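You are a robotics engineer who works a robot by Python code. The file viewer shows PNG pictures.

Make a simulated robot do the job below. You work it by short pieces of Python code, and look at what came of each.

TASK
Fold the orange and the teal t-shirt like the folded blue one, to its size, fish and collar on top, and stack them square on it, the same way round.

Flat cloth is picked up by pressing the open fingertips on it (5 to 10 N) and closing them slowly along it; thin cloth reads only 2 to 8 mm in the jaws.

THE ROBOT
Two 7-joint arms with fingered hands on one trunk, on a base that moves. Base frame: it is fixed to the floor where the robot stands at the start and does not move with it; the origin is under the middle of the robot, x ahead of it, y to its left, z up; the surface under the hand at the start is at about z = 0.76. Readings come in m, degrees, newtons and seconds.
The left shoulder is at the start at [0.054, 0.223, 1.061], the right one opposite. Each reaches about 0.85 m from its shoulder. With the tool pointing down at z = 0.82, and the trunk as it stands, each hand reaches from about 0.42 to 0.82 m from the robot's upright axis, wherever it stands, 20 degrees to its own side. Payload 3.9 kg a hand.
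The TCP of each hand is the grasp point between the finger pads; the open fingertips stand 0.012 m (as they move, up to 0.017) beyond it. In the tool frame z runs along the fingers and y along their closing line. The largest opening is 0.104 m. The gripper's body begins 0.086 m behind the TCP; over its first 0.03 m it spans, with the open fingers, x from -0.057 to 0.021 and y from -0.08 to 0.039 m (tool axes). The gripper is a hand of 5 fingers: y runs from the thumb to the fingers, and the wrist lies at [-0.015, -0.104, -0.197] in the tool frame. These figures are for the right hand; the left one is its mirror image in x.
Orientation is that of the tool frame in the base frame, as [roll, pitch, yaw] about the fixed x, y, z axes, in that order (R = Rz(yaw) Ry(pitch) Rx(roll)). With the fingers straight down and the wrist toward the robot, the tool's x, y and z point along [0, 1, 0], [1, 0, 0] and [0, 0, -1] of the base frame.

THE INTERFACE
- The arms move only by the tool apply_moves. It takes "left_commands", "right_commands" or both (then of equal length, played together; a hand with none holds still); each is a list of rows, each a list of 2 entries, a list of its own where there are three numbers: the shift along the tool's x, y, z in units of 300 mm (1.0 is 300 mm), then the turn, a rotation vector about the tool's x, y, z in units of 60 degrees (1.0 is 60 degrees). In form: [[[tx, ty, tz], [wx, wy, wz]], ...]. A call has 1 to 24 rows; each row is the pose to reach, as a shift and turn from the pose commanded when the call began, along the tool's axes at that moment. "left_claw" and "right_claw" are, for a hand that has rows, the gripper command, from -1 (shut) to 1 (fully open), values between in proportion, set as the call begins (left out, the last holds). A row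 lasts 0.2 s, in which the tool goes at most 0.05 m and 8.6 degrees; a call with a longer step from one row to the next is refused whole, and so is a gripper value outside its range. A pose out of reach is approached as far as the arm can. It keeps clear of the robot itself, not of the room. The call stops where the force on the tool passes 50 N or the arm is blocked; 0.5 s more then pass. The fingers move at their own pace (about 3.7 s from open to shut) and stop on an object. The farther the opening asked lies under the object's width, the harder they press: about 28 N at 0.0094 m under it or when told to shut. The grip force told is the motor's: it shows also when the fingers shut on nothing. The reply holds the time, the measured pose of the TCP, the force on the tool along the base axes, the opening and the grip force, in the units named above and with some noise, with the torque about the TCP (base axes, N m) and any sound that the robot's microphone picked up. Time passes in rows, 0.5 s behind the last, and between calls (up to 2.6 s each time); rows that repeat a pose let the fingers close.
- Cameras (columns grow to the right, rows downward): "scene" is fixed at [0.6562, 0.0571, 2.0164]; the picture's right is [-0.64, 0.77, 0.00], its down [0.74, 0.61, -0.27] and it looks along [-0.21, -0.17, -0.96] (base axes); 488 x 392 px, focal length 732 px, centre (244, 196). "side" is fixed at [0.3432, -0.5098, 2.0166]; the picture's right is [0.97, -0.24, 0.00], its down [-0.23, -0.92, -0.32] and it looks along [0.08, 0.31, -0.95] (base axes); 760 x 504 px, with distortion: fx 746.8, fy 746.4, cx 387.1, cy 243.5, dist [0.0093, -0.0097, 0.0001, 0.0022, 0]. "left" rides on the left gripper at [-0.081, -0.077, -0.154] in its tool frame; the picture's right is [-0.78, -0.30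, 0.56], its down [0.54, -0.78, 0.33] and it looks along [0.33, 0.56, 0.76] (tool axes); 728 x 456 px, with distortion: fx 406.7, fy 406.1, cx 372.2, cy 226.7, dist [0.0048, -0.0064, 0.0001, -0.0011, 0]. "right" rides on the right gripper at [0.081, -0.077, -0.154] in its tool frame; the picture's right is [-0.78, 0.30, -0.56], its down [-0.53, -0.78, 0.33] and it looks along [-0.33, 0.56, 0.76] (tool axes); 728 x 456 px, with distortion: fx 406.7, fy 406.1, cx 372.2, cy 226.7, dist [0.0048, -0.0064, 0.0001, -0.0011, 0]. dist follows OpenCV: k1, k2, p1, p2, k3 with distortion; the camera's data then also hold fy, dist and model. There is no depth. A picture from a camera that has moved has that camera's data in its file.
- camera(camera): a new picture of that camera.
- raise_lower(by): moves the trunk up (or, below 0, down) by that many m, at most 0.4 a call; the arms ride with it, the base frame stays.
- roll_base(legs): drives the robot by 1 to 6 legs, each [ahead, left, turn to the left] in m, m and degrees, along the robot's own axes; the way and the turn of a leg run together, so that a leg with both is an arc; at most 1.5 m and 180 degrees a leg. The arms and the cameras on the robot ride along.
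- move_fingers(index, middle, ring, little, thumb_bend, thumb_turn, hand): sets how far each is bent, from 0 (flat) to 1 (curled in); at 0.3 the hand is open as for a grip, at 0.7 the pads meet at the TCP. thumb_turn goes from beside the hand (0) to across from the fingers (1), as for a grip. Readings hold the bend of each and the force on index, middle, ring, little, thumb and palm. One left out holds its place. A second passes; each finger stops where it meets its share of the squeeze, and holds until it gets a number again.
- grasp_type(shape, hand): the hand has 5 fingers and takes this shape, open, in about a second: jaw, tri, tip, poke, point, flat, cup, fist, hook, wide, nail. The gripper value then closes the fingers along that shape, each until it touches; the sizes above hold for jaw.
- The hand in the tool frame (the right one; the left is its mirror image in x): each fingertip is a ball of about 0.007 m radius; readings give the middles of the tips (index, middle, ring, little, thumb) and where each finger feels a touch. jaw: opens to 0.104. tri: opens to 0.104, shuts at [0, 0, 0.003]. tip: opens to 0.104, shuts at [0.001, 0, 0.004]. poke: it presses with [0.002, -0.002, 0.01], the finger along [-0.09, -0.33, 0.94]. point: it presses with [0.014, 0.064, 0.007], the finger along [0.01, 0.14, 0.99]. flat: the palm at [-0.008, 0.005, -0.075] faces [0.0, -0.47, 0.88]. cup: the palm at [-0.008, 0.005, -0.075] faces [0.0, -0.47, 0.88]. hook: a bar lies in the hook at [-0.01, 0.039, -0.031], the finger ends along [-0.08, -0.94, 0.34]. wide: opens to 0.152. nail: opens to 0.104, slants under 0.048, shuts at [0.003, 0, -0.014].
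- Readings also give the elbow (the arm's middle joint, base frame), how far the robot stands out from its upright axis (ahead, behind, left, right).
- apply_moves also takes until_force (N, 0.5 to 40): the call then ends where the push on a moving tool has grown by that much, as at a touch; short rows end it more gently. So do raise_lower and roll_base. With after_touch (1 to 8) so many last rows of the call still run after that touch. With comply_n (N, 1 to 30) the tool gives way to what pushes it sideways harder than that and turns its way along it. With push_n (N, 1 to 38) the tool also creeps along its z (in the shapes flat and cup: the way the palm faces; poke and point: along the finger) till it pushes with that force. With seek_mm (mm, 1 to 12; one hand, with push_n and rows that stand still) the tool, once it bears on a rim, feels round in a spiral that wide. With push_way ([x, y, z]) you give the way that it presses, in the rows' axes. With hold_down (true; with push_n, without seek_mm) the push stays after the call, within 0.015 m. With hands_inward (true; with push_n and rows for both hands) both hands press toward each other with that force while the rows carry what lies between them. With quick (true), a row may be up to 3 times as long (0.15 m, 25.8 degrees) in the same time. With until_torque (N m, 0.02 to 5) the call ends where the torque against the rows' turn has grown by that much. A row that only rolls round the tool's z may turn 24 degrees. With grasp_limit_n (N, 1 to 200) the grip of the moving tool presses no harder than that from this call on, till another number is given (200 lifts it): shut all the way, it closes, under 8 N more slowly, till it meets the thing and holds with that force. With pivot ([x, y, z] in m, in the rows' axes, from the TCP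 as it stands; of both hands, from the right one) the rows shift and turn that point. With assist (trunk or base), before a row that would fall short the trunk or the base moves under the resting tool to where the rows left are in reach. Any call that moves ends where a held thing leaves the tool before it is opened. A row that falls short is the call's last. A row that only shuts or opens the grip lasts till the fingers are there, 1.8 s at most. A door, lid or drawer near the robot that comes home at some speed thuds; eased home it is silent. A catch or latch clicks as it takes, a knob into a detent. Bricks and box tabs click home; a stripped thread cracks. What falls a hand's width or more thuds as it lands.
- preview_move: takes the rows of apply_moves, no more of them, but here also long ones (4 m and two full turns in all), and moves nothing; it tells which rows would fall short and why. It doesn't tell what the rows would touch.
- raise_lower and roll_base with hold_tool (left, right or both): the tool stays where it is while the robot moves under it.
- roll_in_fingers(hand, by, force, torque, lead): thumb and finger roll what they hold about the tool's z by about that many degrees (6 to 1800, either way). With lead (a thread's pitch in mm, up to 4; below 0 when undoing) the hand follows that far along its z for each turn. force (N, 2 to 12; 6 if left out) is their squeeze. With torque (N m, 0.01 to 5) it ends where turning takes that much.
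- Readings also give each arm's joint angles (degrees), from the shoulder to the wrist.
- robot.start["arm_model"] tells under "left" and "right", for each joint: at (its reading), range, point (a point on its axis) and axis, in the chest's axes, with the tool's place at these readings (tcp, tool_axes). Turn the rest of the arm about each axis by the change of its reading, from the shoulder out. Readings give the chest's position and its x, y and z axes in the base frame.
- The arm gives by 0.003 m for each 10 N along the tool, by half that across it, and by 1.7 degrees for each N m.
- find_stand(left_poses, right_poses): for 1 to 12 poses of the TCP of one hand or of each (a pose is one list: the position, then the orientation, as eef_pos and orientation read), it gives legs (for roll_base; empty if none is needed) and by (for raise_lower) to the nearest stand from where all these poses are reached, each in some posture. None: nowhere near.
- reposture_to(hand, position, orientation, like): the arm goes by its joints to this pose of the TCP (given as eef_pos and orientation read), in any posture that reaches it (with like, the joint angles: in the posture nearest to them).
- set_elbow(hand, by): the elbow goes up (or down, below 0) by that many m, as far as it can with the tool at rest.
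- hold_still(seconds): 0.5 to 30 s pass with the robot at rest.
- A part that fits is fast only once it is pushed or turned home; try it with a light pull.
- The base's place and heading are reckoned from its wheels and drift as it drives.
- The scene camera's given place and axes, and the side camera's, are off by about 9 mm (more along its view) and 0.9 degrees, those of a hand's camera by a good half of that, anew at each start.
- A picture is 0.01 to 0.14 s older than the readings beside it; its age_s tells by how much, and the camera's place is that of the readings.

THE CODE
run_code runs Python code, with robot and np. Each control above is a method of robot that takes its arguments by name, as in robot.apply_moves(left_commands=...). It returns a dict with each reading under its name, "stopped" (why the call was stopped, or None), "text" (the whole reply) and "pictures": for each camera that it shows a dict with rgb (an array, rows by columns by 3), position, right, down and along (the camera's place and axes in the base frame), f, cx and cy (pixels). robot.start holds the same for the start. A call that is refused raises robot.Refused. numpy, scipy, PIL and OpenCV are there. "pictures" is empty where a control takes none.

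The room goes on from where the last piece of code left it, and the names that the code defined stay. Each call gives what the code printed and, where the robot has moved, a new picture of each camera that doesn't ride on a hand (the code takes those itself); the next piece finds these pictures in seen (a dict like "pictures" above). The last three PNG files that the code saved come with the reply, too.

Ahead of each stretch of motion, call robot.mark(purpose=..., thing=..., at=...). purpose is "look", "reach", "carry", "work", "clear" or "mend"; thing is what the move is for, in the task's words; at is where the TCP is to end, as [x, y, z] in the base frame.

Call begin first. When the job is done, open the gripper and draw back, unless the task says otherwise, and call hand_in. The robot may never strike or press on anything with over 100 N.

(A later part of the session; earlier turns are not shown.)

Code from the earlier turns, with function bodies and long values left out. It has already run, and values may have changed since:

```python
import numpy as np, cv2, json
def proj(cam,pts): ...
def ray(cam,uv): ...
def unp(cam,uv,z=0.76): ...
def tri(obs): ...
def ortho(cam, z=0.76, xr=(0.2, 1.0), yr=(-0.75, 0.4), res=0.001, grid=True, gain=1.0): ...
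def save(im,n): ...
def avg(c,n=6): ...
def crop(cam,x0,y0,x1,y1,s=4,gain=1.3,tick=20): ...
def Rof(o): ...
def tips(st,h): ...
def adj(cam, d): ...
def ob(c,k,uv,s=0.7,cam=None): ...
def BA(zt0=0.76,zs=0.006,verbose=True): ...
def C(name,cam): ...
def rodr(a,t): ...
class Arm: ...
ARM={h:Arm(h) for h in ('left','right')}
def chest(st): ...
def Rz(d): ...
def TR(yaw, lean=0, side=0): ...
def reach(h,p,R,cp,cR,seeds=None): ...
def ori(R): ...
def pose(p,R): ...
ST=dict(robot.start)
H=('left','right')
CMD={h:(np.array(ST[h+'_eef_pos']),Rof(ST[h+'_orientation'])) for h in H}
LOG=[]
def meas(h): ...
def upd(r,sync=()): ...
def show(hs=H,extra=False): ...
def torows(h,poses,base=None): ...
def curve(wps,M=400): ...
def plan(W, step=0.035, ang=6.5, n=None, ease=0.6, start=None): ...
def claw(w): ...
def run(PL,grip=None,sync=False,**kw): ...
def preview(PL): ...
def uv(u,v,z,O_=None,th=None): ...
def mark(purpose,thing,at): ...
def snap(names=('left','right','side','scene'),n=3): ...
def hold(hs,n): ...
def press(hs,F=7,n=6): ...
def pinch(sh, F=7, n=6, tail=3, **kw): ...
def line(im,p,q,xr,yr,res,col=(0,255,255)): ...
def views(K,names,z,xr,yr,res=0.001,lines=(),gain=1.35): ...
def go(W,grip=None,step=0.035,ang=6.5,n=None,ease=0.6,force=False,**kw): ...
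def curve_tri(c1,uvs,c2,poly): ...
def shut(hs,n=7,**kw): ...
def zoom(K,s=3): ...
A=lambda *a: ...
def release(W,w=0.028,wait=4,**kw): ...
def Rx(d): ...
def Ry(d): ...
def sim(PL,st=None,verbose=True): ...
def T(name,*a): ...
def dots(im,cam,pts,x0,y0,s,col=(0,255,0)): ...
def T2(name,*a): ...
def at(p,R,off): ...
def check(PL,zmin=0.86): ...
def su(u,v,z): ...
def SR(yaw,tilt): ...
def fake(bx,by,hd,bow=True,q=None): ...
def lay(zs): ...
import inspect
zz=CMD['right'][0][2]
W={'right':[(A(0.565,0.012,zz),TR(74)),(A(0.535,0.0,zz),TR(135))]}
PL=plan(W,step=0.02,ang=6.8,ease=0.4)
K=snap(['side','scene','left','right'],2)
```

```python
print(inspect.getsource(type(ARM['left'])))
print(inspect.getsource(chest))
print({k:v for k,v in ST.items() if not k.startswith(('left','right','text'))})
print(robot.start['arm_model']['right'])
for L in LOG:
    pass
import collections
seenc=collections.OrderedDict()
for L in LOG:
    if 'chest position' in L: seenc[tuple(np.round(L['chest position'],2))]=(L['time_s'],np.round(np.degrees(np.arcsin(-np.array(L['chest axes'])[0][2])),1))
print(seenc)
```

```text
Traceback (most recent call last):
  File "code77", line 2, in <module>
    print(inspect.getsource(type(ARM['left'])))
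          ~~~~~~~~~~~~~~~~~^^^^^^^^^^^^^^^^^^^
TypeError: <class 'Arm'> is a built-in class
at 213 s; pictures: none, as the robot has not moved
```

```python
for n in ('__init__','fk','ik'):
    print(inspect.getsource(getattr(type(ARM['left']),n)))
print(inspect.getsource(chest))
print({k:v for k,v in ST.items() if not k.startswith(('left','right','text'))})
print(robot.start['arm_model']['right'])
import collections
seenc=collections.OrderedDict()
for L in LOG:
    if 'chest position' in L: seenc[tuple(np.round(L['chest position'],2))]=(L['time_s'],np.round(np.degrees(np.arcsin(-np.array(L['chest axes'])[0][2])),1))
print(seenc)
```

```text
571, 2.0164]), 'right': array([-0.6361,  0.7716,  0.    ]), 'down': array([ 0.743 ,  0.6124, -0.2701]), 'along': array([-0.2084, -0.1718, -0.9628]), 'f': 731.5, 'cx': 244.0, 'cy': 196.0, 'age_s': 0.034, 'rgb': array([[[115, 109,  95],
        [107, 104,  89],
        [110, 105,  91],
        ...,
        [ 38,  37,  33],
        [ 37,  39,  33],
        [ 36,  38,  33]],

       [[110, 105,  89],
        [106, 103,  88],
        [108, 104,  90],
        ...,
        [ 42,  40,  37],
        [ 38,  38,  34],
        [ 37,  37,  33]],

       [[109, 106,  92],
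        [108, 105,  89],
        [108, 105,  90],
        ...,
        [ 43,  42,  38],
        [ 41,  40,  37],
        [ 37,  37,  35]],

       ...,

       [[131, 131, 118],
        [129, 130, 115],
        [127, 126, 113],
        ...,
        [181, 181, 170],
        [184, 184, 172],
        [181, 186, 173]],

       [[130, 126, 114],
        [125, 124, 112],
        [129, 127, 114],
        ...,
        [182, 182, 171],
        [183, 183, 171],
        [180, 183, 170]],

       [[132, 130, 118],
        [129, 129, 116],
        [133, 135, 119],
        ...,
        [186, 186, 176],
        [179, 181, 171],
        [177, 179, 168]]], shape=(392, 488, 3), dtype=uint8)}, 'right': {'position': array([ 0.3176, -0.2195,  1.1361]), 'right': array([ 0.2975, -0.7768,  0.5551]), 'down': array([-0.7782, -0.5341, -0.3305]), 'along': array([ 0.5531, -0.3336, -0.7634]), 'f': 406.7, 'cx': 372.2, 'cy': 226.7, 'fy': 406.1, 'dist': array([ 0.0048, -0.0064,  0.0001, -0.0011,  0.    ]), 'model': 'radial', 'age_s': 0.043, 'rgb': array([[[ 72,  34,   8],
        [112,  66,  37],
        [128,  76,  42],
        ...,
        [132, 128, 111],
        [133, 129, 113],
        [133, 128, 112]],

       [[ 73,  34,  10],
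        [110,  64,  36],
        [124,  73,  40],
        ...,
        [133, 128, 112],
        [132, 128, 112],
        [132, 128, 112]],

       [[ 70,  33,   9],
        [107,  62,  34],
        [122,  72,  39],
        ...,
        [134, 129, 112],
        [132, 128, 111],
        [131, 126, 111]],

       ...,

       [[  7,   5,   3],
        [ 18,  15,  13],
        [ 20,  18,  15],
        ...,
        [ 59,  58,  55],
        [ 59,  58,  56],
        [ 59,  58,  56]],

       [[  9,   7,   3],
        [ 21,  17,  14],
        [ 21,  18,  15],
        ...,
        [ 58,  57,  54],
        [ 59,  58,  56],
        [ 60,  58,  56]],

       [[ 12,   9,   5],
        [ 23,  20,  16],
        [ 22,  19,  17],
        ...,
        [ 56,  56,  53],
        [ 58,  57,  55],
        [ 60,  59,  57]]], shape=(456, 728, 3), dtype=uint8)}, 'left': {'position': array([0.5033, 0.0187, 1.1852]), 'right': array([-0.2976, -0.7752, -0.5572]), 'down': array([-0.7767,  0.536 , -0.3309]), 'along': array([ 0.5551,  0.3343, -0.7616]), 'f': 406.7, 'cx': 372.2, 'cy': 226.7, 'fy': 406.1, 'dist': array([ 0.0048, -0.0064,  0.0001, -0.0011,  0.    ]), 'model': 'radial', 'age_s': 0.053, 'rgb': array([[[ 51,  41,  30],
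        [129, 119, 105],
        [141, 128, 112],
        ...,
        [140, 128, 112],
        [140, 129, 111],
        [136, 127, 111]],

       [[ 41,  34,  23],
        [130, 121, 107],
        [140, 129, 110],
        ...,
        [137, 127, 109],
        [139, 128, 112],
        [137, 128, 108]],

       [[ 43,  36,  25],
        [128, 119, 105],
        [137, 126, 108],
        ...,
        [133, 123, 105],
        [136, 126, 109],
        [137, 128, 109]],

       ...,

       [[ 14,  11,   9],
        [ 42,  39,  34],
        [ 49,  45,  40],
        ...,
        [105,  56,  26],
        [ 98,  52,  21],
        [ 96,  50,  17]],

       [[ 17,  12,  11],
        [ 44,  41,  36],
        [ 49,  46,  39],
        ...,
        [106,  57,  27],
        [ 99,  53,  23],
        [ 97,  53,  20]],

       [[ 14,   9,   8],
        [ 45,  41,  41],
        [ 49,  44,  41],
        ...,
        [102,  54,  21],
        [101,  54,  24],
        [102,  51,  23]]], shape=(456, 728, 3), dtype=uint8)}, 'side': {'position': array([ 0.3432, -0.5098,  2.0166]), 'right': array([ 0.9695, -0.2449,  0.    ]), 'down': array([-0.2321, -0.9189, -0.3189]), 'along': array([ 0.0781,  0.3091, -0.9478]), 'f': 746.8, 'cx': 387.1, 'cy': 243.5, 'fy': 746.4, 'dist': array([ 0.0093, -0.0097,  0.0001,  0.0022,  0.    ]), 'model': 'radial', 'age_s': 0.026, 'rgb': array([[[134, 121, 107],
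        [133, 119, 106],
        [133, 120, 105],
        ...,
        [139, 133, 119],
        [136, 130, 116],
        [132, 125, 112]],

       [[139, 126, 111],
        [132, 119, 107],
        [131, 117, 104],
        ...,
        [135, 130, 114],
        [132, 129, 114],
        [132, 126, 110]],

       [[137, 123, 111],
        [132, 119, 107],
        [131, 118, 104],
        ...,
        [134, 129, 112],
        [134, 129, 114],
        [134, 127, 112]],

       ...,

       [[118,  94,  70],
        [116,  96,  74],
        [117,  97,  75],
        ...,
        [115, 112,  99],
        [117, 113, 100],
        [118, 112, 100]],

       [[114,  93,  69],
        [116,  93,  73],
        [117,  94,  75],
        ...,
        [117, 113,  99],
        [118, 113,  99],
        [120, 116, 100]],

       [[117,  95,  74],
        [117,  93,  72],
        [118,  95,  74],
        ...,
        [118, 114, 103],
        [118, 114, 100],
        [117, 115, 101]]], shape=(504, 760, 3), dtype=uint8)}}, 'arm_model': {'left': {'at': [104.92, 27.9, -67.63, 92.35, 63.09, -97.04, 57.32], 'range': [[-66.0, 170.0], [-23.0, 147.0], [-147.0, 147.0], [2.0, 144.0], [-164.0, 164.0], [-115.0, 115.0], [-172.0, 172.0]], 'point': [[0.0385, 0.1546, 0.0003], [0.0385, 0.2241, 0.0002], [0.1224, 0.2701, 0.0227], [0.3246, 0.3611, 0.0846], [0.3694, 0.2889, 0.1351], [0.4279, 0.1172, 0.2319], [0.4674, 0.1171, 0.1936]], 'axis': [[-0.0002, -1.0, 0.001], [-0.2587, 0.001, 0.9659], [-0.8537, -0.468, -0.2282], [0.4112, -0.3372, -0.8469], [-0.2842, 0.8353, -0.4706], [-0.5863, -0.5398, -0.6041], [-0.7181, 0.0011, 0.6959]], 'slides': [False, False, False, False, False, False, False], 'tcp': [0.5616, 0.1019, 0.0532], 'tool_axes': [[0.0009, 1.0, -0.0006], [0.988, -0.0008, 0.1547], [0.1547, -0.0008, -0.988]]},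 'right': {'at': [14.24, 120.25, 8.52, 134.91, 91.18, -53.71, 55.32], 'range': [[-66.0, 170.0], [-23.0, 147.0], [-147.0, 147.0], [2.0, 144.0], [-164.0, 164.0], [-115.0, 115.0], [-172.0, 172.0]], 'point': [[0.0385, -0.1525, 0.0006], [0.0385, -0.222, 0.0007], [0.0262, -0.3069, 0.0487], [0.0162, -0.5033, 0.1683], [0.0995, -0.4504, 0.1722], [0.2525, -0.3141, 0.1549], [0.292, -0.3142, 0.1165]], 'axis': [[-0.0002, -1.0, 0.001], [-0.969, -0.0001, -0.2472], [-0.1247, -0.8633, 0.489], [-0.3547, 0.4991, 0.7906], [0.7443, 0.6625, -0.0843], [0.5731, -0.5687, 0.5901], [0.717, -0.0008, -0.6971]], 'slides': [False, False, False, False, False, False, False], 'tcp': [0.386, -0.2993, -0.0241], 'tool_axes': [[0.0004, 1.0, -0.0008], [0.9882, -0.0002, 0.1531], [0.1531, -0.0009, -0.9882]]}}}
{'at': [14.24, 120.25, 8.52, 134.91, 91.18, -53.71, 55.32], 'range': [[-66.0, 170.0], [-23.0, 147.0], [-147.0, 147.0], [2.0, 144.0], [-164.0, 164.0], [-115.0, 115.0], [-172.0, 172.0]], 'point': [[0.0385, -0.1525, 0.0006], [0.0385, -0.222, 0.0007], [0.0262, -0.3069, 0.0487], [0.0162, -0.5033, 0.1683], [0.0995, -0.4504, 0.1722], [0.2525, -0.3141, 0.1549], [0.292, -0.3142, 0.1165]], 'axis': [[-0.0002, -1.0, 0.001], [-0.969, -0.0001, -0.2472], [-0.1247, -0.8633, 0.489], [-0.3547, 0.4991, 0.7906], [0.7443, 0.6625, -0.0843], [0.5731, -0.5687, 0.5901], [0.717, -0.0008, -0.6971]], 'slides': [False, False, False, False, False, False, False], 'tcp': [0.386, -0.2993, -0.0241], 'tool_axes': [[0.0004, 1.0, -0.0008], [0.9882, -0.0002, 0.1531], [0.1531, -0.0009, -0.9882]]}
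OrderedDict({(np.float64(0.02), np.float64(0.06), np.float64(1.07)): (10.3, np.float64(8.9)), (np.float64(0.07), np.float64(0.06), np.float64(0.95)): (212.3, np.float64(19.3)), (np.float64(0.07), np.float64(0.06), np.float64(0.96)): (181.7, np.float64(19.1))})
at 213 s; pictures: none, as the robot has not moved
```

```python
ST.pop('pictures',None);ST.pop('arm_model',None)
CH={-0.1:(A(0.067,0,0.9535),19.2),0.0:(A(0.016,0,1.067),8.9),0.1:(A(-0.03,0,1.17),0.0)}
def chest_at(bx,by,hd,lev):
    c0,pi=CH[lev];return A(bx,by,0)+Rz(hd)@c0,Rz(hd)@Ry(pi)
def swivels(h,cp,cR,p,R,q0,N=60,d=0.06):
    # solutions along the null space from q0
    pl=cR.T@(p-cp);Rl=cR.T@R
    q,e,ps=ARM[h].ik(pl,Rl,q0,it=120,marg=3)
    if e>0.001: return []
    out=[(q,cp+cR@ps[3])]
    for sg in(1,-1):
        qq=q.copy();prev=None
        for i in range(N):
            pp,RR,ps,ax=ARM[h].fk(qq);J=np.vstack([np.cross(ax,pp-ps).T,0.3*ax.T]);nv=np.linalg.svd(J)[2][-1]
            if prev is None: nv=nv*sg
            elif nv@prev<0: nv=-nv
            prev=nv;qn=qq+d*nv
            if (qn<ARM[h].lim[:,0]+0.06).any() or (qn>ARM[h].lim[:,1]-0.06).any(): break
            qq,e,ps=ARM[h].ik(pl,Rl,qn,it=10,marg=3)
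            if e>0.001: break
            out.append((qq,cp+cR@ps[3]))
    return out
def follow(h,cp,cR,path,q):
    E=[];Wr=[];er=0;Q=[]
    for p,R in path:
        q,e,ps=ARM[h].ik(cR.T@(p-cp),cR.T@R,q,it=25,marg=3);er=max(er,e);E.append(cp+cR@ps[3]);Wr.append(cp+cR@ps[6]);Q.append(q)
    return np.array(E),np.array(Wr),er,np.degrees(Q)
walld=lambda P_:(P_[:,1]-(-0.636-0.092*P_[:,0]))
edge=lambda P_:(P_[:,0]-(0.291+0.088*P_[:,1]))
def tabd(E):
    dx=np.minimum(edge(E),0);dz=E[:,2]-0.76
    return np.hypot(dx,np.maximum(dz,0))
def lay2(zs,yl,yr,vl=0.06,vr=-0.064):
    k=[(0.21,0.25,25),(0.19,0.19,30),(0.10,0.12,35),(0.012,0.015,35),(-0.03,0.02,35),(-0.05,0.07,35)]
    return {'left':[(su(u,vl,zs+z),SR(yl,t)) for u,z,t in k],'right':[(su(u,vr,zs+z),SR(yr,t)) for u,z,t in k]}
qs={'left':np.radians([117.9,55.8,-72.5,100.9,92.0,-76.8,12.2]),'right':np.radians([126.8,27.1,-105.5,102.9,68.1,-62.7,70.6])}
import time;t0=time.time()
for lev in(-0.1,0.0,0.1):
  for (bx,by,hd) in[(0.06,-0.15,-25),(0.05,-0.22,-20),(0.06,-0.12,-35),(0.05,-0.2,-35)]:
    cp,cR=chest_at(bx,by,hd,lev);W=lay2(0.80,-40,12)
    PLs=plan({h:W[h][1:] for h in W},start={h:W[h][0] for h in W},n=10)
    s=''
    for h in H:
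        sw=swivels(h,cp,cR,*W[h][0],qs[h],d=0.15,N=25)
        best=None
        for q,e in sw:
            E,Wr,er,Q=follow(h,cp,cR,PLs[h],q)
            if er>0.002: continue
            sc=min(walld(E).min()-0.085,tabd(E).min()-0.065)
            if best is None or sc>best[0]: best=(sc,e,E[-3],walld(E).min(),tabd(E).min(),walld(Wr).min())
        s+=' | %s n%d '%(h[0],len(sw))+('none' if best is None else 'sc %.3f e0 %s e1 %s w %.3f t %.3f ww %.3f'%(best[0],np.round(best[1],2),np.round(best[2],2),*best[3:]))
    print(lev,bx,by,hd,s)
print(time.time()-t0)
```

```text
-0.1 0.06 -0.15 -25  | l n29 sc 0.310 e0 [ 0.47 -0.16  1.11] e1 [ 0.47 -0.1   1.16] w 0.547 t 0.375 ww 0.311 | r n36 sc -0.058 e0 [ 0.35 -0.52  1.03] e1 [ 0.16 -0.58  0.69] w 0.057 t 0.007 ww 0.104
-0.1 0.05 -0.22 -20  | l n28 sc 0.309 e0 [ 0.47 -0.15  1.13] e1 [ 0.48 -0.09  1.14] w 0.543 t 0.374 ww 0.311 | r n31 sc -0.065 e0 [ 0.38 -0.58  0.98] e1 [ 0.19 -0.62  0.68] w 0.025 t 0.000 ww 0.104
-0.1 0.06 -0.12 -35  | l n31 sc 0.322 e0 [ 0.5  -0.12  1.14] e1 [ 0.49 -0.1   1.16] w 0.570 t 0.387 ww 0.311 | r n0 none
-0.1 0.05 -0.2 -35  | l n32 sc 0.303 e0 [ 0.5  -0.12  1.17] e1 [ 0.53 -0.1   1.14] w 0.570 t 0.368 ww 0.311 | r n0 none
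0.0 0.06 -0.15 -25  | l n37 sc 0.319 e0 [ 0.46 -0.17  1.14] e1 [ 0.49 -0.1   1.15] w 0.550 t 0.384 ww 0.311 | r n0 none
0.0 0.05 -0.22 -20  | l n28 sc 0.296 e0 [ 0.46 -0.15  1.17] e1 [ 0.5  -0.07  1.12] w 0.543 t 0.361 ww 0.311 | r n31 sc -0.005 e0 [ 0.34 -0.54  1.04] e1 [ 0.1  -0.52  0.75] w 0.111 t 0.060 ww 0.104
0.0 0.06 -0.12 -35  | l n31 sc 0.326 e0 [ 0.5  -0.12  1.18] e1 [ 0.51 -0.11  1.16] w 0.572 t 0.391 ww 0.311 | r n0 none
0.0 0.05 -0.2 -35  | l n32 sc 0.305 e0 [ 0.5  -0.12  1.22] e1 [ 0.54 -0.1   1.13] w 0.563 t 0.370 ww 0.311 | r n0 none
0.1 0.06 -0.15 -25  | l n0 none | r n0 none
0.1 0.05 -0.22 -20  | l n0 none | r n0 none
0.1 0.06 -0.12 -35  | l n0 none | r n0 none
0.1 0.05 -0.2 -35  | l n34 sc 0.302 e0 [ 0.48 -0.13  1.25] e1 [ 0.51 -0.08  1.13] w 0.546 t 0.367 ww 0.311 | r n0 none
3.152191400527954
at 213 s; pictures: none, as the robot has not moved
```

```python
np.set_printoptions(linewidth=200,suppress=True)
for lev,(bx,by,hd) in[(-0.1,(0.06,-0.15,-25)),(0.0,(0.05,-0.22,-20))]:
    cp,cR=chest_at(bx,by,hd,lev);W=lay2(0.80,-40,12)
    print('shoulder',np.round(cp+cR@A(0.0385,-0.222,0),3))
    for i in(0,3):
        sw=swivels('right',cp,cR,*W['right'][i],qs['right'],d=0.3,N=25)
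        sw.sort(key=lambda t:t[0][2])
        print(lev,'pose',i)
        for q,e in sw: print('   ',np.round(np.degrees(q)),np.round(e,2),'wall %.2f'%walld(e[None])[0])
```

```text
shoulder [ 0.06  -0.395  0.941]
-0.1 pose 0
    [ 141.    2. -143.   24.  158.  -42.  -18.] [ 0.32 -0.51  1.1 ] wall 0.15
    [ 140.    4. -132.   24.  146.  -43.  -15.] [ 0.32 -0.52  1.1 ] wall 0.14
    [ 138.    5. -121.   24.  133.  -45.  -12.] [ 0.32 -0.53  1.09] wall 0.14
    [ 136.    6. -110.   24.  120.  -46.  -10.] [ 0.32 -0.53  1.08] wall 0.13
    [134.   6. -99.  24. 108. -49.  -9.] [ 0.32 -0.54  1.08] wall 0.13
    [132.   7. -87.  24.  96. -51.  -8.] [ 0.33 -0.54  1.07] wall 0.13
    [129.   6. -75.  24.  85. -54.  -8.] [ 0.33 -0.54  1.06] wall 0.13
    [127.   5. -63.  24.  73. -56.  -9.] [ 0.33 -0.54  1.05] wall 0.13
    [125.   4. -50.  24.  62. -59. -10.] [ 0.34 -0.53  1.04] wall 0.13
    [123.   2. -38.  24.  50. -61. -11.] [ 0.34 -0.53  1.04] wall 0.14
    [122.   0. -26.  24.  39. -63. -14.] [ 0.35 -0.52  1.03] wall 0.15
    [121.  -2. -13.  24.  28. -64. -16.] [ 0.35 -0.51  1.03] wall 0.16
    [121.  -5.  -1.  24.  16. -65. -19.] [ 0.36 -0.5   1.03] wall 0.17
    [121.  -7.  12.  24.   5. -66. -22.] [ 0.36 -0.49  1.03] wall 0.18
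    [122. -10.  24.  24.  -6. -66. -25.] [ 0.36 -0.48  1.03] wall 0.18
    [123. -12.  37.  24. -17. -65. -28.] [ 0.36 -0.48  1.04] wall 0.19
    [125. -13.  49.  24. -28. -64. -30.] [ 0.36 -0.47  1.04] wall 0.20
    [127. -15.  62.  24. -39. -63. -33.] [ 0.36 -0.46  1.05] wall 0.21
    [129. -16.  75.  24. -50. -61. -35.] [ 0.36 -0.46  1.06] wall 0.21
    [132. -16.  87.  24. -61. -59. -37.] [ 0.36 -0.45  1.07] wall 0.21
    [134. -16. 100.  24. -72. -56. -38.] [ 0.35 -0.45  1.07] wall 0.22
    [137. -15. 112.  24. -84. -54. -38.] [ 0.35 -0.45  1.08] wall 0.21
    [139. -14. 124.  24. -95. -51. -39.] [ 0.35 -0.46  1.09] wall 0.21
    [ 141.  -13.  136.   24. -107.  -49.  -38.] [ 0.34 -0.46  1.1 ] wall 0.21
-0.1 pose 3
    [ 144.   43. -138.  118.    5.  -39.  109.] [ 0.16 -0.68  1.07] wall -0.03
    [ 137.   48. -129.  118.   10.  -40.   98.] [ 0.15 -0.69  1.04] wall -0.04
    [ 129.   51. -119.  118.   14.  -41.   88.] [ 0.15 -0.7   1.01] wall -0.05
    [ 120.   53. -108.  118.   17.  -43.   79.] [ 0.14 -0.71  0.98] wall -0.06
    [111.  55. -97. 118.  20. -45.  71.] [ 0.14 -0.71  0.95] wall -0.06
    [102.  55. -85. 118.  22. -47.  63.] [ 0.14 -0.71  0.92] wall -0.06
    [ 92.  54. -73. 118.  24. -49.  56.] [ 0.14 -0.71  0.89] wall -0.06
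    [ 83.  51. -62. 118.  26. -52.  48.] [ 0.14 -0.7   0.85] wall -0.05
    [ 74.  47. -51. 118.  27. -55.  40.] [ 0.14 -0.69  0.82] wall -0.04
    [ 66.  42. -40. 118.  27. -59.  31.] [ 0.15 -0.67  0.78] wall -0.02
    [ 60.  35. -30. 118.  27. -63.  22.] [ 0.16 -0.64  0.75] wall 0.01
    [ 55.  27. -21. 118.  26. -68.  12.] [ 0.17 -0.6   0.71] wall 0.05
    [ 52.  17. -13. 118.  24. -72.   1.] [ 0.19 -0.56  0.69] wall 0.10
    [ 50.   7.  -6. 118.  21. -76.  -9.] [ 0.21 -0.51  0.67] wall 0.15
    [ 50.  -3.   1. 118.  17. -80. -20.] [ 0.24 -0.46  0.67] wall 0.20
    [ 51. -13.   8. 118.  13. -83. -30.] [ 0.26 -0.41  0.68] wall 0.25
shoulder [ 0.025 -0.447  1.061]
0.0 pose 0
    [ 126.    6. -141.   40.  136.  -24.    2.] [ 0.3  -0.57  1.2 ] wall 0.09
    [ 124.    8. -132.   40.  123.  -26.    7.] [ 0.3  -0.58  1.19] wall 0.08
    [ 121.   10. -122.   40.  110.  -30.   11.] [ 0.3  -0.59  1.17] wall 0.07
    [ 118.   12. -111.   40.   99.  -33.   12.] [ 0.3  -0.6   1.16] wall 0.06
    [114.  13. -99.  40.  87. -38.  13.] [ 0.3  -0.6   1.14] wall 0.06
    [110.  13. -87.  40.  77. -42.  12.] [ 0.3  -0.61  1.12] wall 0.06
    [106.  12. -74.  40.  67. -46.  10.] [ 0.31 -0.61  1.11] wall 0.06
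    [102.  11. -62.  40.  57. -50.   7.] [ 0.31 -0.6   1.09] wall 0.07
    [ 98.   8. -49.  40.  47. -53.   4.] [ 0.32 -0.59  1.07] wall 0.08
    [ 96.   5. -37.  40.  38. -56.  -1.] [ 0.33 -0.58  1.06] wall 0.09
    [ 93.   2. -24.  40.  28. -59.  -5.] [ 0.33 -0.56  1.05] wall 0.11
    [ 92.  -2. -12.  40.  18. -61. -10.] [ 0.34 -0.54  1.04] wall 0.12
    [ 92.  -7.   1.  40.   8. -62. -15.] [ 0.34 -0.52  1.04] wall 0.14
    [ 92. -11.  13.  40.  -1. -62. -20.] [ 0.35 -0.5   1.04] wall 0.16
    [ 94. -15.  25.  40. -11. -61. -26.] [ 0.35 -0.49  1.05] wall 0.18
    [ 96. -18.  38.  40. -21. -60. -30.] [ 0.35 -0.47  1.06] wall 0.20
0.0 pose 3
    [ 112.   35. -136.  109.   -9.  -51.  119.] [ 0.22 -0.71  1.11] wall -0.05
    [ 105.   40. -125.  109.   -7.  -50.  108.] [ 0.2  -0.72  1.08] wall -0.07
    [  97.   43. -114.  109.   -6.  -49.   99.] [ 0.19 -0.73  1.05] wall -0.08
    [  88.   45. -103.  109.   -4.  -49.   90.] [ 0.17 -0.74  1.01] wall -0.08
    [ 79.  46. -92. 109.  -3. -48.  81.] [ 0.16 -0.73  0.98] wall -0.08
    [ 70.  46. -80. 109.  -1. -48.  72.] [ 0.15 -0.73  0.95] wall -0.08
    [ 62.  44. -69. 109.   1. -48.  62.] [ 0.14 -0.72  0.92] wall -0.07
    [ 53.  41. -58. 109.   3. -48.  53.] [ 0.13 -0.7   0.89] wall -0.05
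    [ 46.  37. -48. 109.   4. -49.  42.] [ 0.13 -0.68  0.85] wall -0.03
    [ 40.  31. -38. 109.   6. -50.  31.] [ 0.12 -0.65  0.82] wall -0.00
    [ 35.  24. -29. 109.   8. -51.  20.] [ 0.12 -0.62  0.8 ] wall 0.03
    [ 31.  16. -21. 109.   9. -52.   8.] [ 0.12 -0.57  0.78] wall 0.07
    [ 28.   8. -13. 109.  10. -54.  -4.] [ 0.13 -0.53  0.76] wall 0.12
    [ 27.  -2.  -5. 109.  11. -56. -16.] [ 0.14 -0.48  0.76] wall 0.17
    [ 26. -11.   2. 109.  11. -58. -28.] [ 0.15 -0.43  0.76] wall 0.22
at 213 s; pictures: none, as the robot has not moved
```

```python
def lay3(zs,yl,yr,t0,t1,vl=0.06,vr=-0.064):
    k=[(0.205,0.245,t0),(0.18,0.19,t0),(0.10,0.115,(t0+t1)/2),(0.012,0.015,t1),(-0.02,0.02,t1),(-0.03,0.07,t1)]
    return {'left':[(su(u,vl,zs+z),SR(yl,t)) for u,z,t in k],'right':[(su(u,vr,zs+z),SR(yr,t)) for u,z,t in k]}
def evalarm(h,cp,cR,W,PLs):
    sw=swivels(h,cp,cR,*W[h][0],qs[h],d=0.45,N=10);best=None
    for q,e in sw:
        E,Wr,er,Q=follow(h,cp,cR,PLs[h],q)
        if er>0.002: continue
        E=np.vstack([e,E])
        sc=min(walld(E).min()-0.085,tabd(E).min()-0.065)
        if best is None or sc>best[0]: best=(sc,np.round(e,2),np.round(E[-3],2),round(min(np.degrees(q[3]),Q[:,3].min())),np.round(np.degrees(q)))
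        if h=='left': break
    return best
t0_=time.time();res=[]
for (ta,tb) in[(50,25),(55,12)]:
  W=lay3(0.80,-40,12,ta,tb);PLs=plan({h:W[h][1:] for h in W},start={h:W[h][0] for h in W},n=8)
  for lev in(-0.1,0.0):
    for by in(0.0,-0.05,-0.10,-0.15,-0.2):
      for hd in(-10,-20,-30,-40):
        bx=0.291+0.088*by-0.215
        cp,cR=chest_at(bx,by,hd,lev)
        l=evalarm('left',cp,cR,W,PLs)
        if l is None: continue
        r=evalarm('right',cp,cR,W,PLs)
        if r is None: continue
        res.append((r[0],ta,tb,lev,round(bx,3),by,hd,l[3],r[3],r[1],r[2],r[4]))
res.sort(key=lambda t:-t[0])
for t in res[:25]: print('%.3f'%t[0],*t[1:])
print(time.time()-t0_)
```

```text
0.208 50 25 -0.1 0.076 0.0 -30 19 27 [ 0.34 -0.37  1.04] [ 0.33 -0.29  1.11] [129.  -8. 114.  27. -42. -43. -83.]
0.074 50 25 0.0 0.072 -0.05 -30 34 15 [ 0.29 -0.44  1.06] [ 0.12 -0.49  0.84] [  95.    2.  -17.   15. -104.   26.  114.]
0.064 55 12 0.0 0.072 -0.05 -30 38 22 [ 0.28 -0.45  1.03] [ 0.16 -0.49  0.87] [ 91.   4. -25.  22. -92.  22. 110.]
0.050 55 12 0.0 0.063 -0.15 -40 82 11 [ 0.27 -0.47  1.06] [ 0.17 -0.49  0.85] [ 95. -17. -26.  11. -86.  14. 102.]
0.037 55 12 0.0 0.067 -0.1 -30 56 39 [ 0.28 -0.49  0.99] [ 0.17 -0.51  0.85] [ 83.   3. -25.  39.  58. -21. -39.]
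0.029 50 25 0.0 0.063 -0.15 -30 67 46 [ 0.28 -0.52  0.98] [ 0.14 -0.52  0.8 ] [ 82.  -1. -22.  46.  35. -30. -20.]
0.028 55 12 0.0 0.058 -0.2 -40 90 29 [ 0.26 -0.52  1.02] [ 0.17 -0.53  0.85] [ 88. -16. -34.  29.  44. -13. -22.]
0.026 55 12 0.0 0.067 -0.1 -20 34 59 [ 0.36 -0.37  0.98] [ 0.3  -0.31  0.86] [ 81. -14.  45.  59.  19. -48. -71.]
0.024 55 12 0.0 0.063 -0.15 -30 69 48 [ 0.27 -0.52  0.97] [ 0.17 -0.53  0.84] [ 79.   0. -25.  48.  37. -23. -20.]
0.020 55 12 -0.1 0.076 0.0 -30 30 34 [ 0.28 -0.45  1.07] [ 0.14 -0.54  1.06] [ 135.   14. -144.   34.   61.   18.   72.]
0.018 55 12 0.0 0.058 -0.2 -30 79 54 [ 0.28 -0.54  0.95] [ 0.19 -0.53  0.82] [ 75.  -6. -20.  54.  23. -27. -14.]
0.017 50 25 0.0 0.058 -0.2 -30 76 52 [ 0.29 -0.53  0.96] [ 0.15 -0.51  0.79] [ 78.  -8. -17.  52.  22. -33. -15.]
0.011 50 25 0.0 0.067 -0.1 -20 29 57 [ 0.31 -0.48  0.95] [ 0.15 -0.47  0.79] [ 75.  10.  -5.  57.  35. -39. -30.]
0.009 55 12 0.0 0.063 -0.15 -10 28 78 [ 0.38 -0.38  0.93] [ 0.31 -0.32  0.84] [ 73. -12.  41.  78.  16. -54. -61.]
0.003 50 25 0.0 0.063 -0.15 -20 50 64 [ 0.3  -0.54  0.94] [ 0.14 -0.55  0.8 ] [ 74.  12. -18.  64.  29. -38. -12.]
0.002 55 12 0.0 0.063 -0.15 -20 53 65 [ 0.34 -0.41  0.94] [ 0.27 -0.35  0.83] [ 74. -15.  30.  65.  19. -45. -57.]
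-0.001 55 12 -0.1 0.072 -0.05 -30 52 48 [ 0.25 -0.53  1.05] [ 0.16 -0.56  1.1 ] [ 132.   21. -114.   48.  -25.    2.  131.]
-0.004 50 25 0.0 0.058 -0.2 -20 62 68 [ 0.3  -0.56  0.93] [ 0.15 -0.56  0.78] [ 71.   6. -17.  68.  19. -41.  -6.]
-0.009 55 12 -0.1 0.067 -0.1 -40 80 34 [ 0.26 -0.51  1.05] [ 0.16 -0.57  1.11] [ 131.   -2. -122.   34.   32.    4.   86.]
-0.015 55 12 -0.1 0.058 -0.2 -40 96 49 [ 0.25 -0.56  1.1 ] [ 0.19 -0.58  1.16] [ 142.   -9. -135.   49.   -5.  -11.  143.]
-0.016 55 12 0.0 0.058 -0.2 -20 65 70 [ 0.32 -0.46  0.91] [ 0.24 -0.41  0.81] [ 68. -12.  12.  70.  16. -41. -38.]
-0.017 55 12 -0.1 0.063 -0.15 -40 89 43 [ 0.25 -0.54  1.08] [ 0.18 -0.57  1.14] [ 137.   -4. -129.   43.  -24.   -5.  152.]
-0.023 55 12 0.0 0.058 -0.2 -10 47 82 [ 0.32 -0.55  0.88] [ 0.21 -0.55  0.79] [ 61.  14.  -6.  82.  18. -42. -10.]
-0.024 55 12 -0.1 0.072 -0.05 -20 24 64 [ 0.33 -0.51  0.88] [ 0.2  -0.56  0.79] [ 94.  24. -19.  64.  46. -42. -18.]
-0.025 50 25 -0.1 0.072 -0.05 -30 48 43 [ 0.32 -0.49  0.93] [ 0.17 -0.53  0.75] [105.   7. -21.  43.  48. -41. -26.]
6.24674391746521
at 213 s; pictures: none, as the robot has not moved
```

```python
def PR(yaw,tilt,th=0): return Rz(th)@Ry(-tilt)@TR(yaw)
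CMD['right']=(meas('right')[0],TR(135))
W={'right':[(A(0.535,0.0,0.815),TR(133)),(A(0.555,-0.03,0.845),TR(100)),(A(0.59,-0.055,0.845),PR(55,-6)),(A(0.605,-0.057,0.830),PR(24,-12))],
   'left':[(A(0.581,0.275,0.899),TR(-35)),(A(0.588,0.24,0.89),PR(-35,-2)),(A(0.598,0.14,0.86),PR(-34,-8)),(A(0.602,0.069,0.830),PR(-32,-12))]}
PL=plan(W,step=0.035,ang=7.5,ease=0.5);print(len(PL['right']));check(PL);print(preview(PL)['text'][:400])
```

```text
20
right elbow min z 0.944 min y -0.364 end [ 0.364 -0.345  1.023] wrist end [ 0.579 -0.1    0.992] minz 0.948 q [127.  38. -98.  92.  95. -68.  33.] err 0.0000
left elbow min z 0.976 min y 0.392 end [0.413 0.392 0.976] wrist end [0.582 0.12  0.991] minz 0.991 q [115.  22. -81.  85.  85. -76.  33.] err 0.0002
every row is in reach
left fingertips at the last pose, as now bent (base frame): [[0.614, 0.053, 0.823], [0.623, 0.067, 0.821], [0.633, 0.082, 0.823], [0.645, 0.092, 0.833], [0.584, 0.08, 0.831]]
right fingertips at the last pose, as now bent (base frame): [[0.646, -0.032, 0.814], [0.661, -0.044, 0.812], [0.669, -0.059, 0.814], [0.677, -0.074, 0.832], [0.555, -0.079, 0.838]]
at 216 s; pictures: scene, side
```

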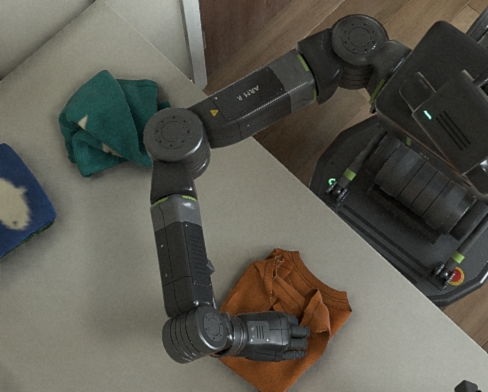

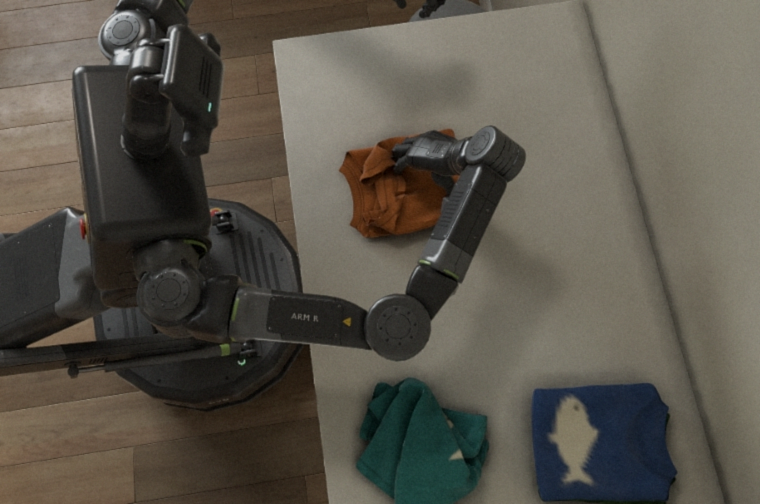

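```python
mark('reach','orange t-shirt',(0.605,-0.057,0.830))
go({'right':[(A(0.535,0.0,0.812),TR(134))]},n=3,ease=0.3)
W={h:W[h][1:] for h in W}
go(W,grip={'left':0.034,'right':0.033},step=0.035,ang=7.5,ease=0.5);show(H,True)
K=snap(['side','scene','left','right'],3)
save(np.hstack([K['left']['rgb'],K['right']['rgb']]),'c.png')
save(views(K,['left','right','side'],0.770,(0.36,0.68),(-0.13,0.14),0.0005),'b.png')
```

```text
t=222.3 stopped: None
  l [0.6022, 0.0699, 0.8295] [-169.6, 6.2, 58.4] F [-0.4, 0.3, -0.2] w 0.0329 g 0.1 elb [0.409, 0.393, 0.981]
    ff [0.0, 0.0, 0.1, 0.1, 0.1, 0.0] tips [[-0.0063, 0.0244, 0.0037], [0.0111, 0.0245, 0.004], [0.0284, 0.0242, -0.0001], [0.0427, 0.0258, -0.0115], [0.0009, -0.0238, 0.0034]] q [115.5, 23.0, -81.6, 85.2, 85.9, -75.5, 33.3]
  r [0.6051, -0.0567, 0.8274] [-169.1, -4.9, 113.7] F [0.0, -0.2, -0.3] w 0.0339 g 0.0 elb [0.362, -0.346, 1.021]
    ff [0.1, 0.1, 0.0, 0.0, 0.0, 0.0] tips [[0.006, 0.0244, 0.0039], [-0.0113, 0.0238, 0.0038], [-0.0266, 0.0241, 0.0002], [-0.0434, 0.0256, -0.0118], [-0.0003, -0.0256, 0.0029]] q [126.2, 37.4, -97.0, 92.1, 93.8, -68.2, 33.2]
at 222 s; pictures: scene, side, c.png, b.png
```

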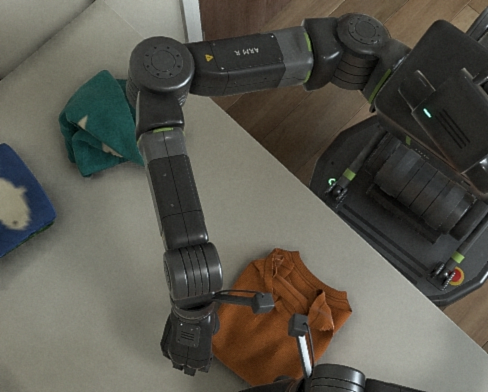

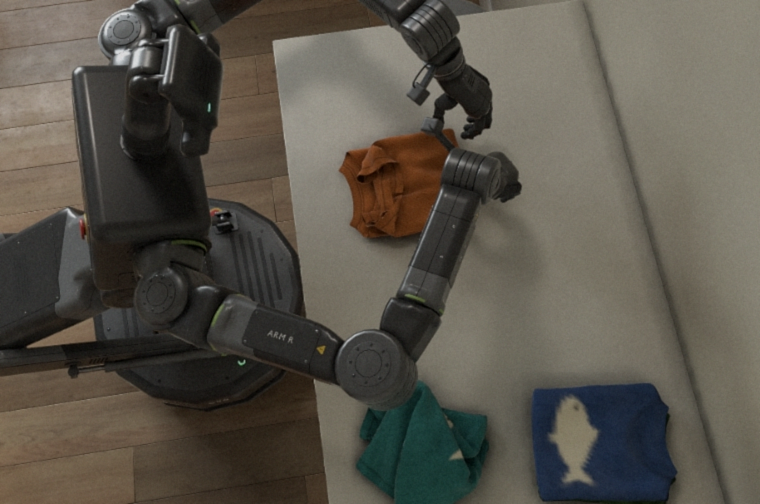

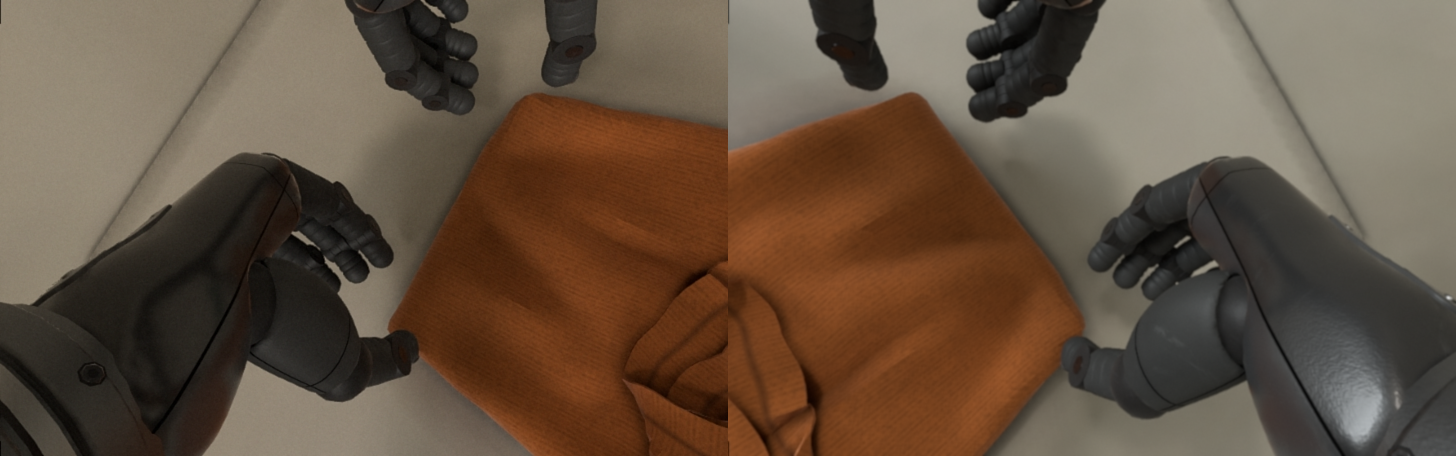

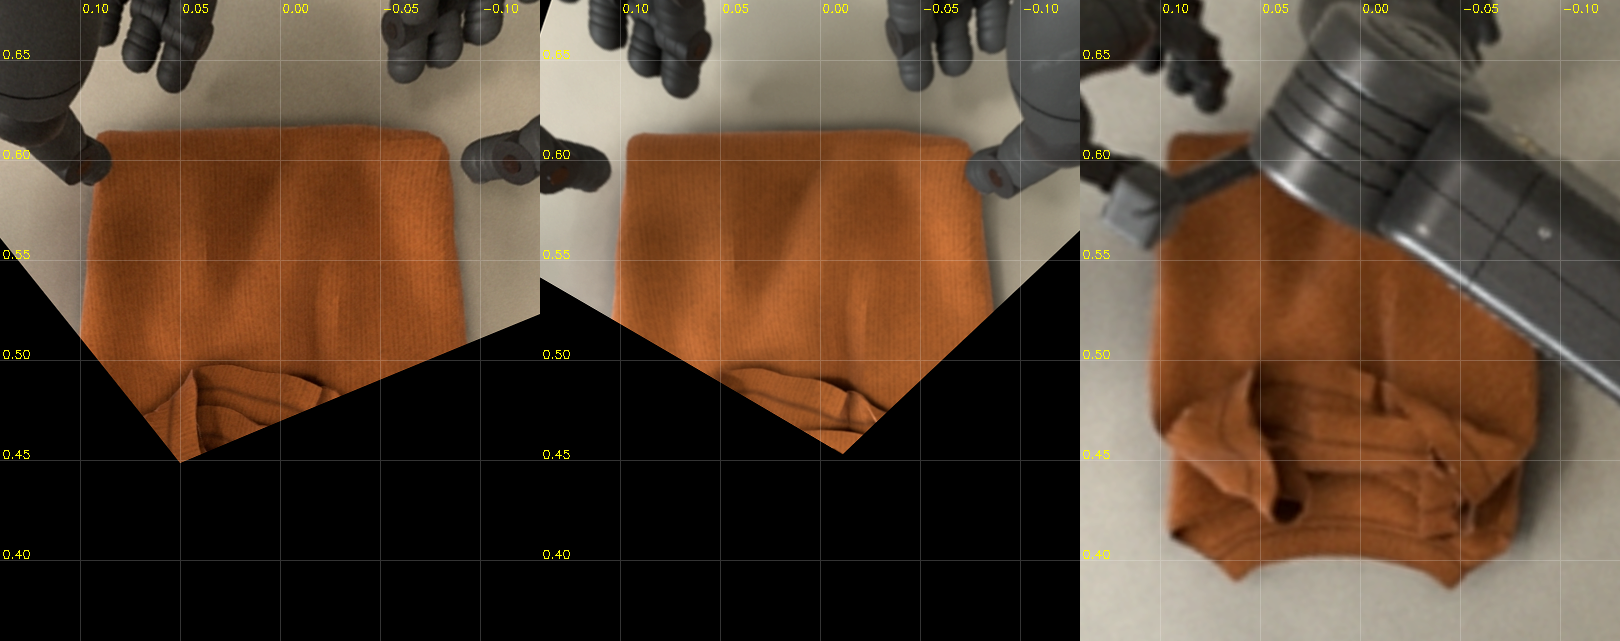

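```python
print(T2('L',(K['left'],(391,322)),(K['right'],(185,93))),T2('R',(K['left'],(531,93)),(K['right'],(355,322))))
mark('reach','orange t-shirt',(0.606,-0.055,0.777))
W={'left':[(A(0.607,0.068,0.795),PR(-32,-12)),(A(0.6055,0.0685,0.7785),PR(-32,-12))],'right':[(A(0.607,-0.054,0.795),PR(24,-12)),(A(0.6045,-0.0545,0.7785),PR(24,-12))]}
go(W,step=0.014);show(H)
press(H,4,4);show(H,True)
K=snap(['left','right'],2)
save(np.hstack([K['left']['rgb'],K['right']['rgb']]),'c.png')
```

```text
L [0.6005 0.0802 0.8027] [array([2., 1.]), array([ 1.9, -1.5])]
R [ 0.5948 -0.0604  0.8126] [array([-0.9, -0.4]), array([-0.8,  0.7])]
[0.60049303 0.0801882  0.80271757] [ 0.59477341 -0.06039014  0.8126155 ]
t=223.8 stopped: None
  l [0.6052, 0.0686, 0.7786] [-169.6, 6.2, 58.4] F [-0.1, 0.5, 0.4] w 0.0329 g 0.1 elb [0.411, 0.396, 0.956]
  r [0.6041, -0.0545, 0.7765] [-169.1, -4.9, 113.7] F [-0.2, -0.2, 1.1] w 0.034 g 0.2 elb [0.366, -0.348, 1.002]
t=225.2 stopped: None
  l [0.6052, 0.0683, 0.7763] [-169.7, 6.1, 58.4] F [0.5, 0.1, 3.4] w 0.0343 g 0.0 elb [0.411, 0.396, 0.955]
    ff [0.0, 2.4, 0.1, 0.0, 0.1, 0.0] tips [[-0.0063, 0.0244, 0.0037], [0.0113, 0.0239, 0.0034], [0.0284, 0.0242, -0.0001], [0.0427, 0.0258, -0.0115], [0.0009, -0.0238, 0.0034]] q [111.1, 23.5, -84.6, 86.6, 81.9, -70.5, 34.2]
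  r [0.6041, -0.0544, 0.7757] [-169.2, -4.9, 113.8] F [0.9, 0.1, 3.6] w 0.0304 g 0.1 elb [0.366, -0.348, 1.001]
    ff [0.0, 2.6, 0.0, 0.0, 0.1, 0.0] tips [[0.006, 0.0244, 0.0039], [-0.0105, 0.0231, 0.0026], [-0.0266, 0.0241, 0.0002], [-0.0434, 0.0256, -0.0118], [-0.0008, -0.0233, 0.004]] q [122.6, 37.8, -100.6, 94.6, 89.4, -62.4, 35.8]
at 226 s; pictures: scene, side, c.png
```

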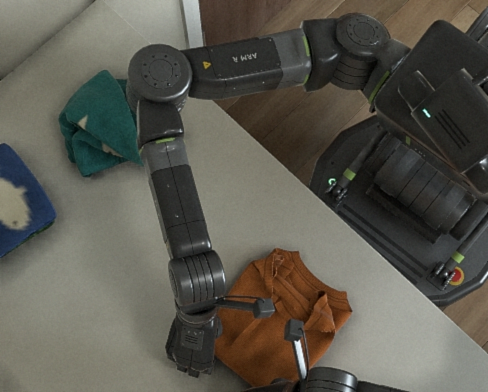

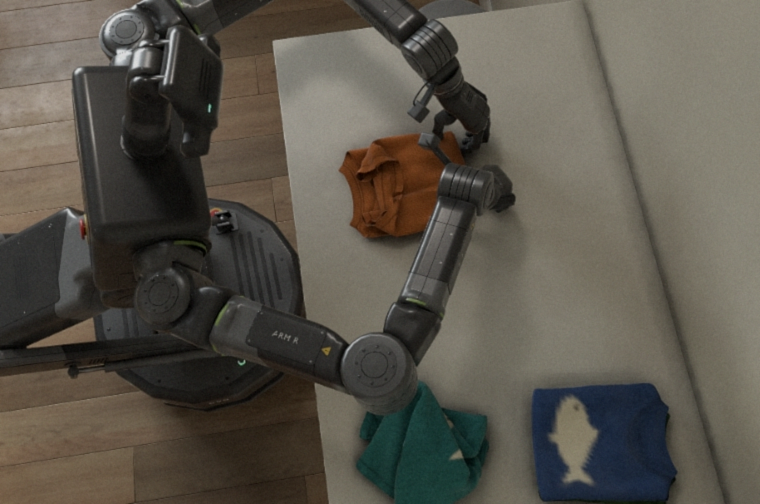

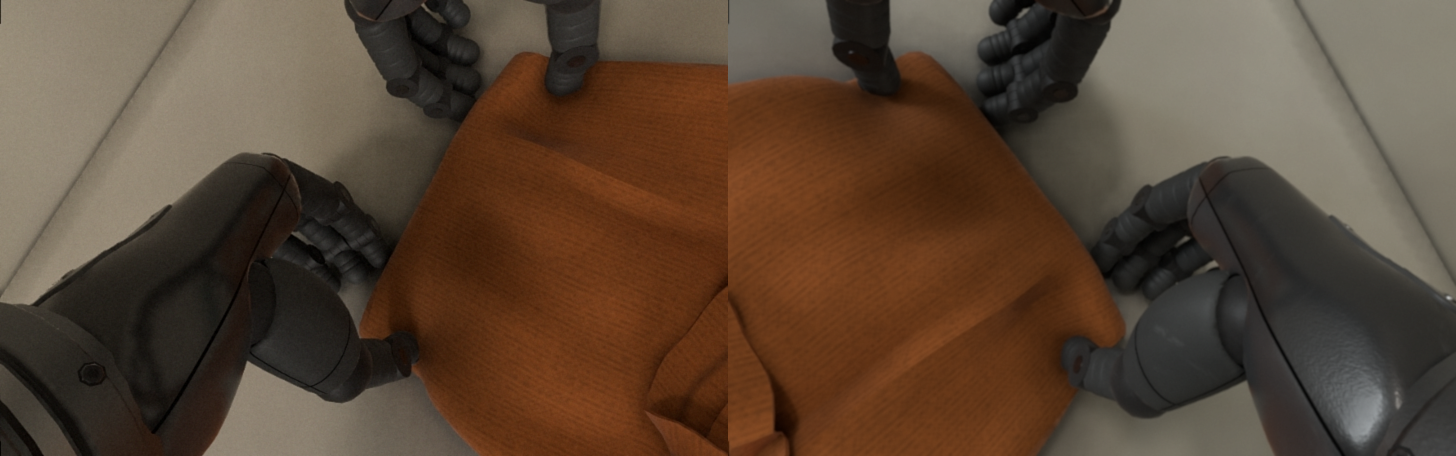

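```python
for h in H: CMD[h]=(meas(h)[0],CMD[h][1])
mark('work','orange t-shirt',(0.600,-0.056,0.776))
pinch({'left':-0.005,'right':-0.005},F=4,n=7,tail=3,grasp_limit_n=7);show(H,True)
K=snap(['left','right'],2)
save(np.hstack([K['left']['rgb'],K['right']['rgb']]),'c.png')
```

```text
t=229.7 stopped: None
  l [0.6002, 0.0701, 0.7756] [-169.7, 6.2, 58.3] F [1.1, -1.3, 3.4] w 0.0 g 6.8 elb [0.409, 0.399, 0.954]
    ff [0.0, 0.0, 0.1, 0.0, 0.0, 0.0] tips [[-0.0076, 0.0049, 0.0048], [0.0116, 0.0029, 0.0056], [0.0265, 0.0004, -0.0001], [0.0435, 0.0017, -0.0119], [-0.0015, -0.0128, 0.003]] q [111.0, 24.3, -84.5, 88.0, 81.7, -70.6, 34.9]
  r [0.5997, -0.0556, 0.7752] [-169.2, -5.0, 113.7] F [0.9, 2.0, 3.9] w 0.0 g 7.1 elb [0.364, -0.351, 1.001]
    ff [0.1, 0.0, 0.0, 0.0, 0.0, 0.0] tips [[0.0069, 0.006, 0.0057], [-0.0114, 0.0038, 0.0042], [-0.0274, 0.0, 0.0001], [-0.0427, 0.0016, -0.0113], [0.0015, -0.0138, 0.0041]] q [122.6, 38.5, -100.5, 95.7, 89.2, -62.6, 36.3]
at 230 s; pictures: scene, side, c.png
```

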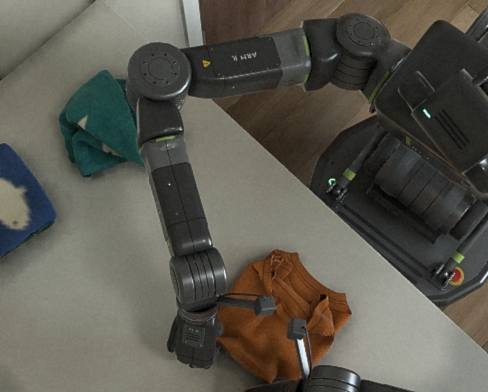

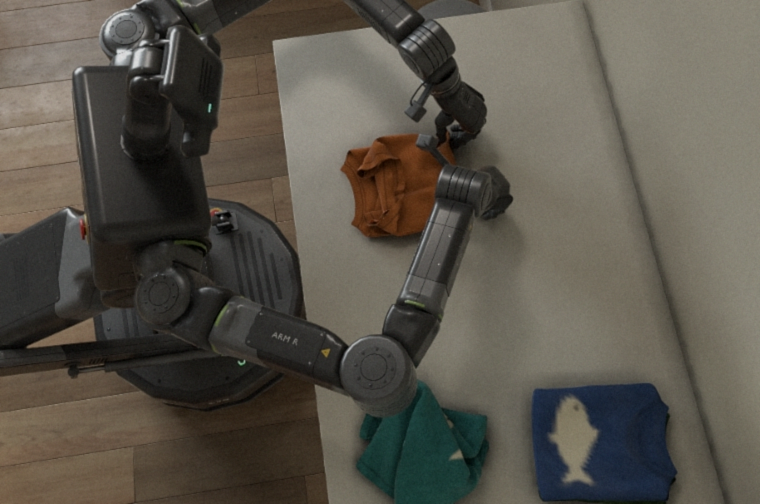

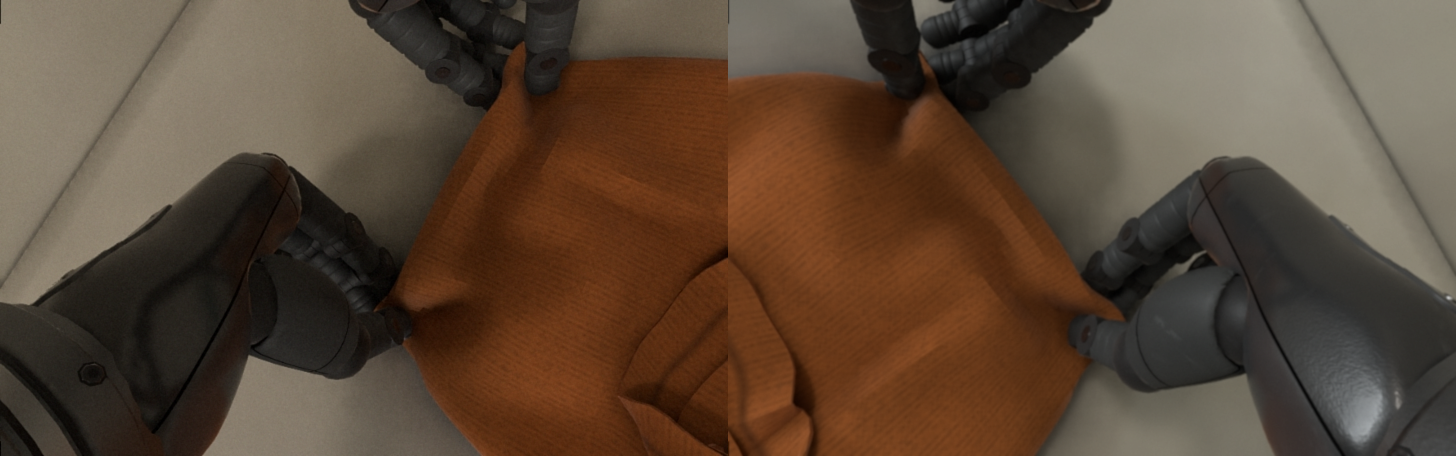

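```python
mark('carry','orange t-shirt',(0.600,-0.056,0.886))
Rk={h:CMD[h][1] for h in H}
upd(robot.raise_lower(by=0.11),sync=H);show(H,True);print(ST['chest position'],ST['chest axes'],ST['trunk travel left (down, up)'])
K=snap(['left','right'],2)
save(np.hstack([K['left']['rgb'],K['right']['rgb']]),'c.png')
```

```text
t=231.7 stopped: None
  l [0.6007, 0.0709, 0.8817] [-169.6, 5.9, 58.4] F [0.2, -1.6, -0.1] w 0.0 g 6.8 elb [0.363, 0.347, 0.995]
    ff [0.1, 0.0, 0.0, 0.0, 0.1, 0.0] tips [[-0.0076, 0.0049, 0.0048], [0.0116, 0.0029, 0.0056], [0.0265, 0.0004, -0.0001], [0.0435, 0.0017, -0.0119], [-0.0015, -0.0128, 0.003]] q [82.3, 14.2, -58.3, 73.4, 62.5, -83.6, 19.8]
  r [0.6004, -0.0562, 0.8821] [-168.8, -5.1, 113.7] F [-0.1, 2.0, -0.5] w 0.0 g 6.6 elb [0.337, -0.311, 1.015]
    ff [0.0, 0.0, 0.0, 0.1, 0.0, 0.0] tips [[0.0069, 0.006, 0.0057], [-0.0114, 0.0038, 0.0042], [-0.0274, 0.0, 0.0001], [-0.0427, 0.0016, -0.0113], [0.0015, -0.0138, 0.0041]] q [85.1, 29.9, -64.4, 81.2, 69.7, -80.9, 23.6]
[0.0143, 0.0597, 1.0768] [[0.9897, -0.0007, -0.1431], [0.0008, 1.0, 0.0005], [0.1431, -0.0006, 0.9897]] [-0.194, 0.197]
at 232 s; pictures: scene, side, c.png
```

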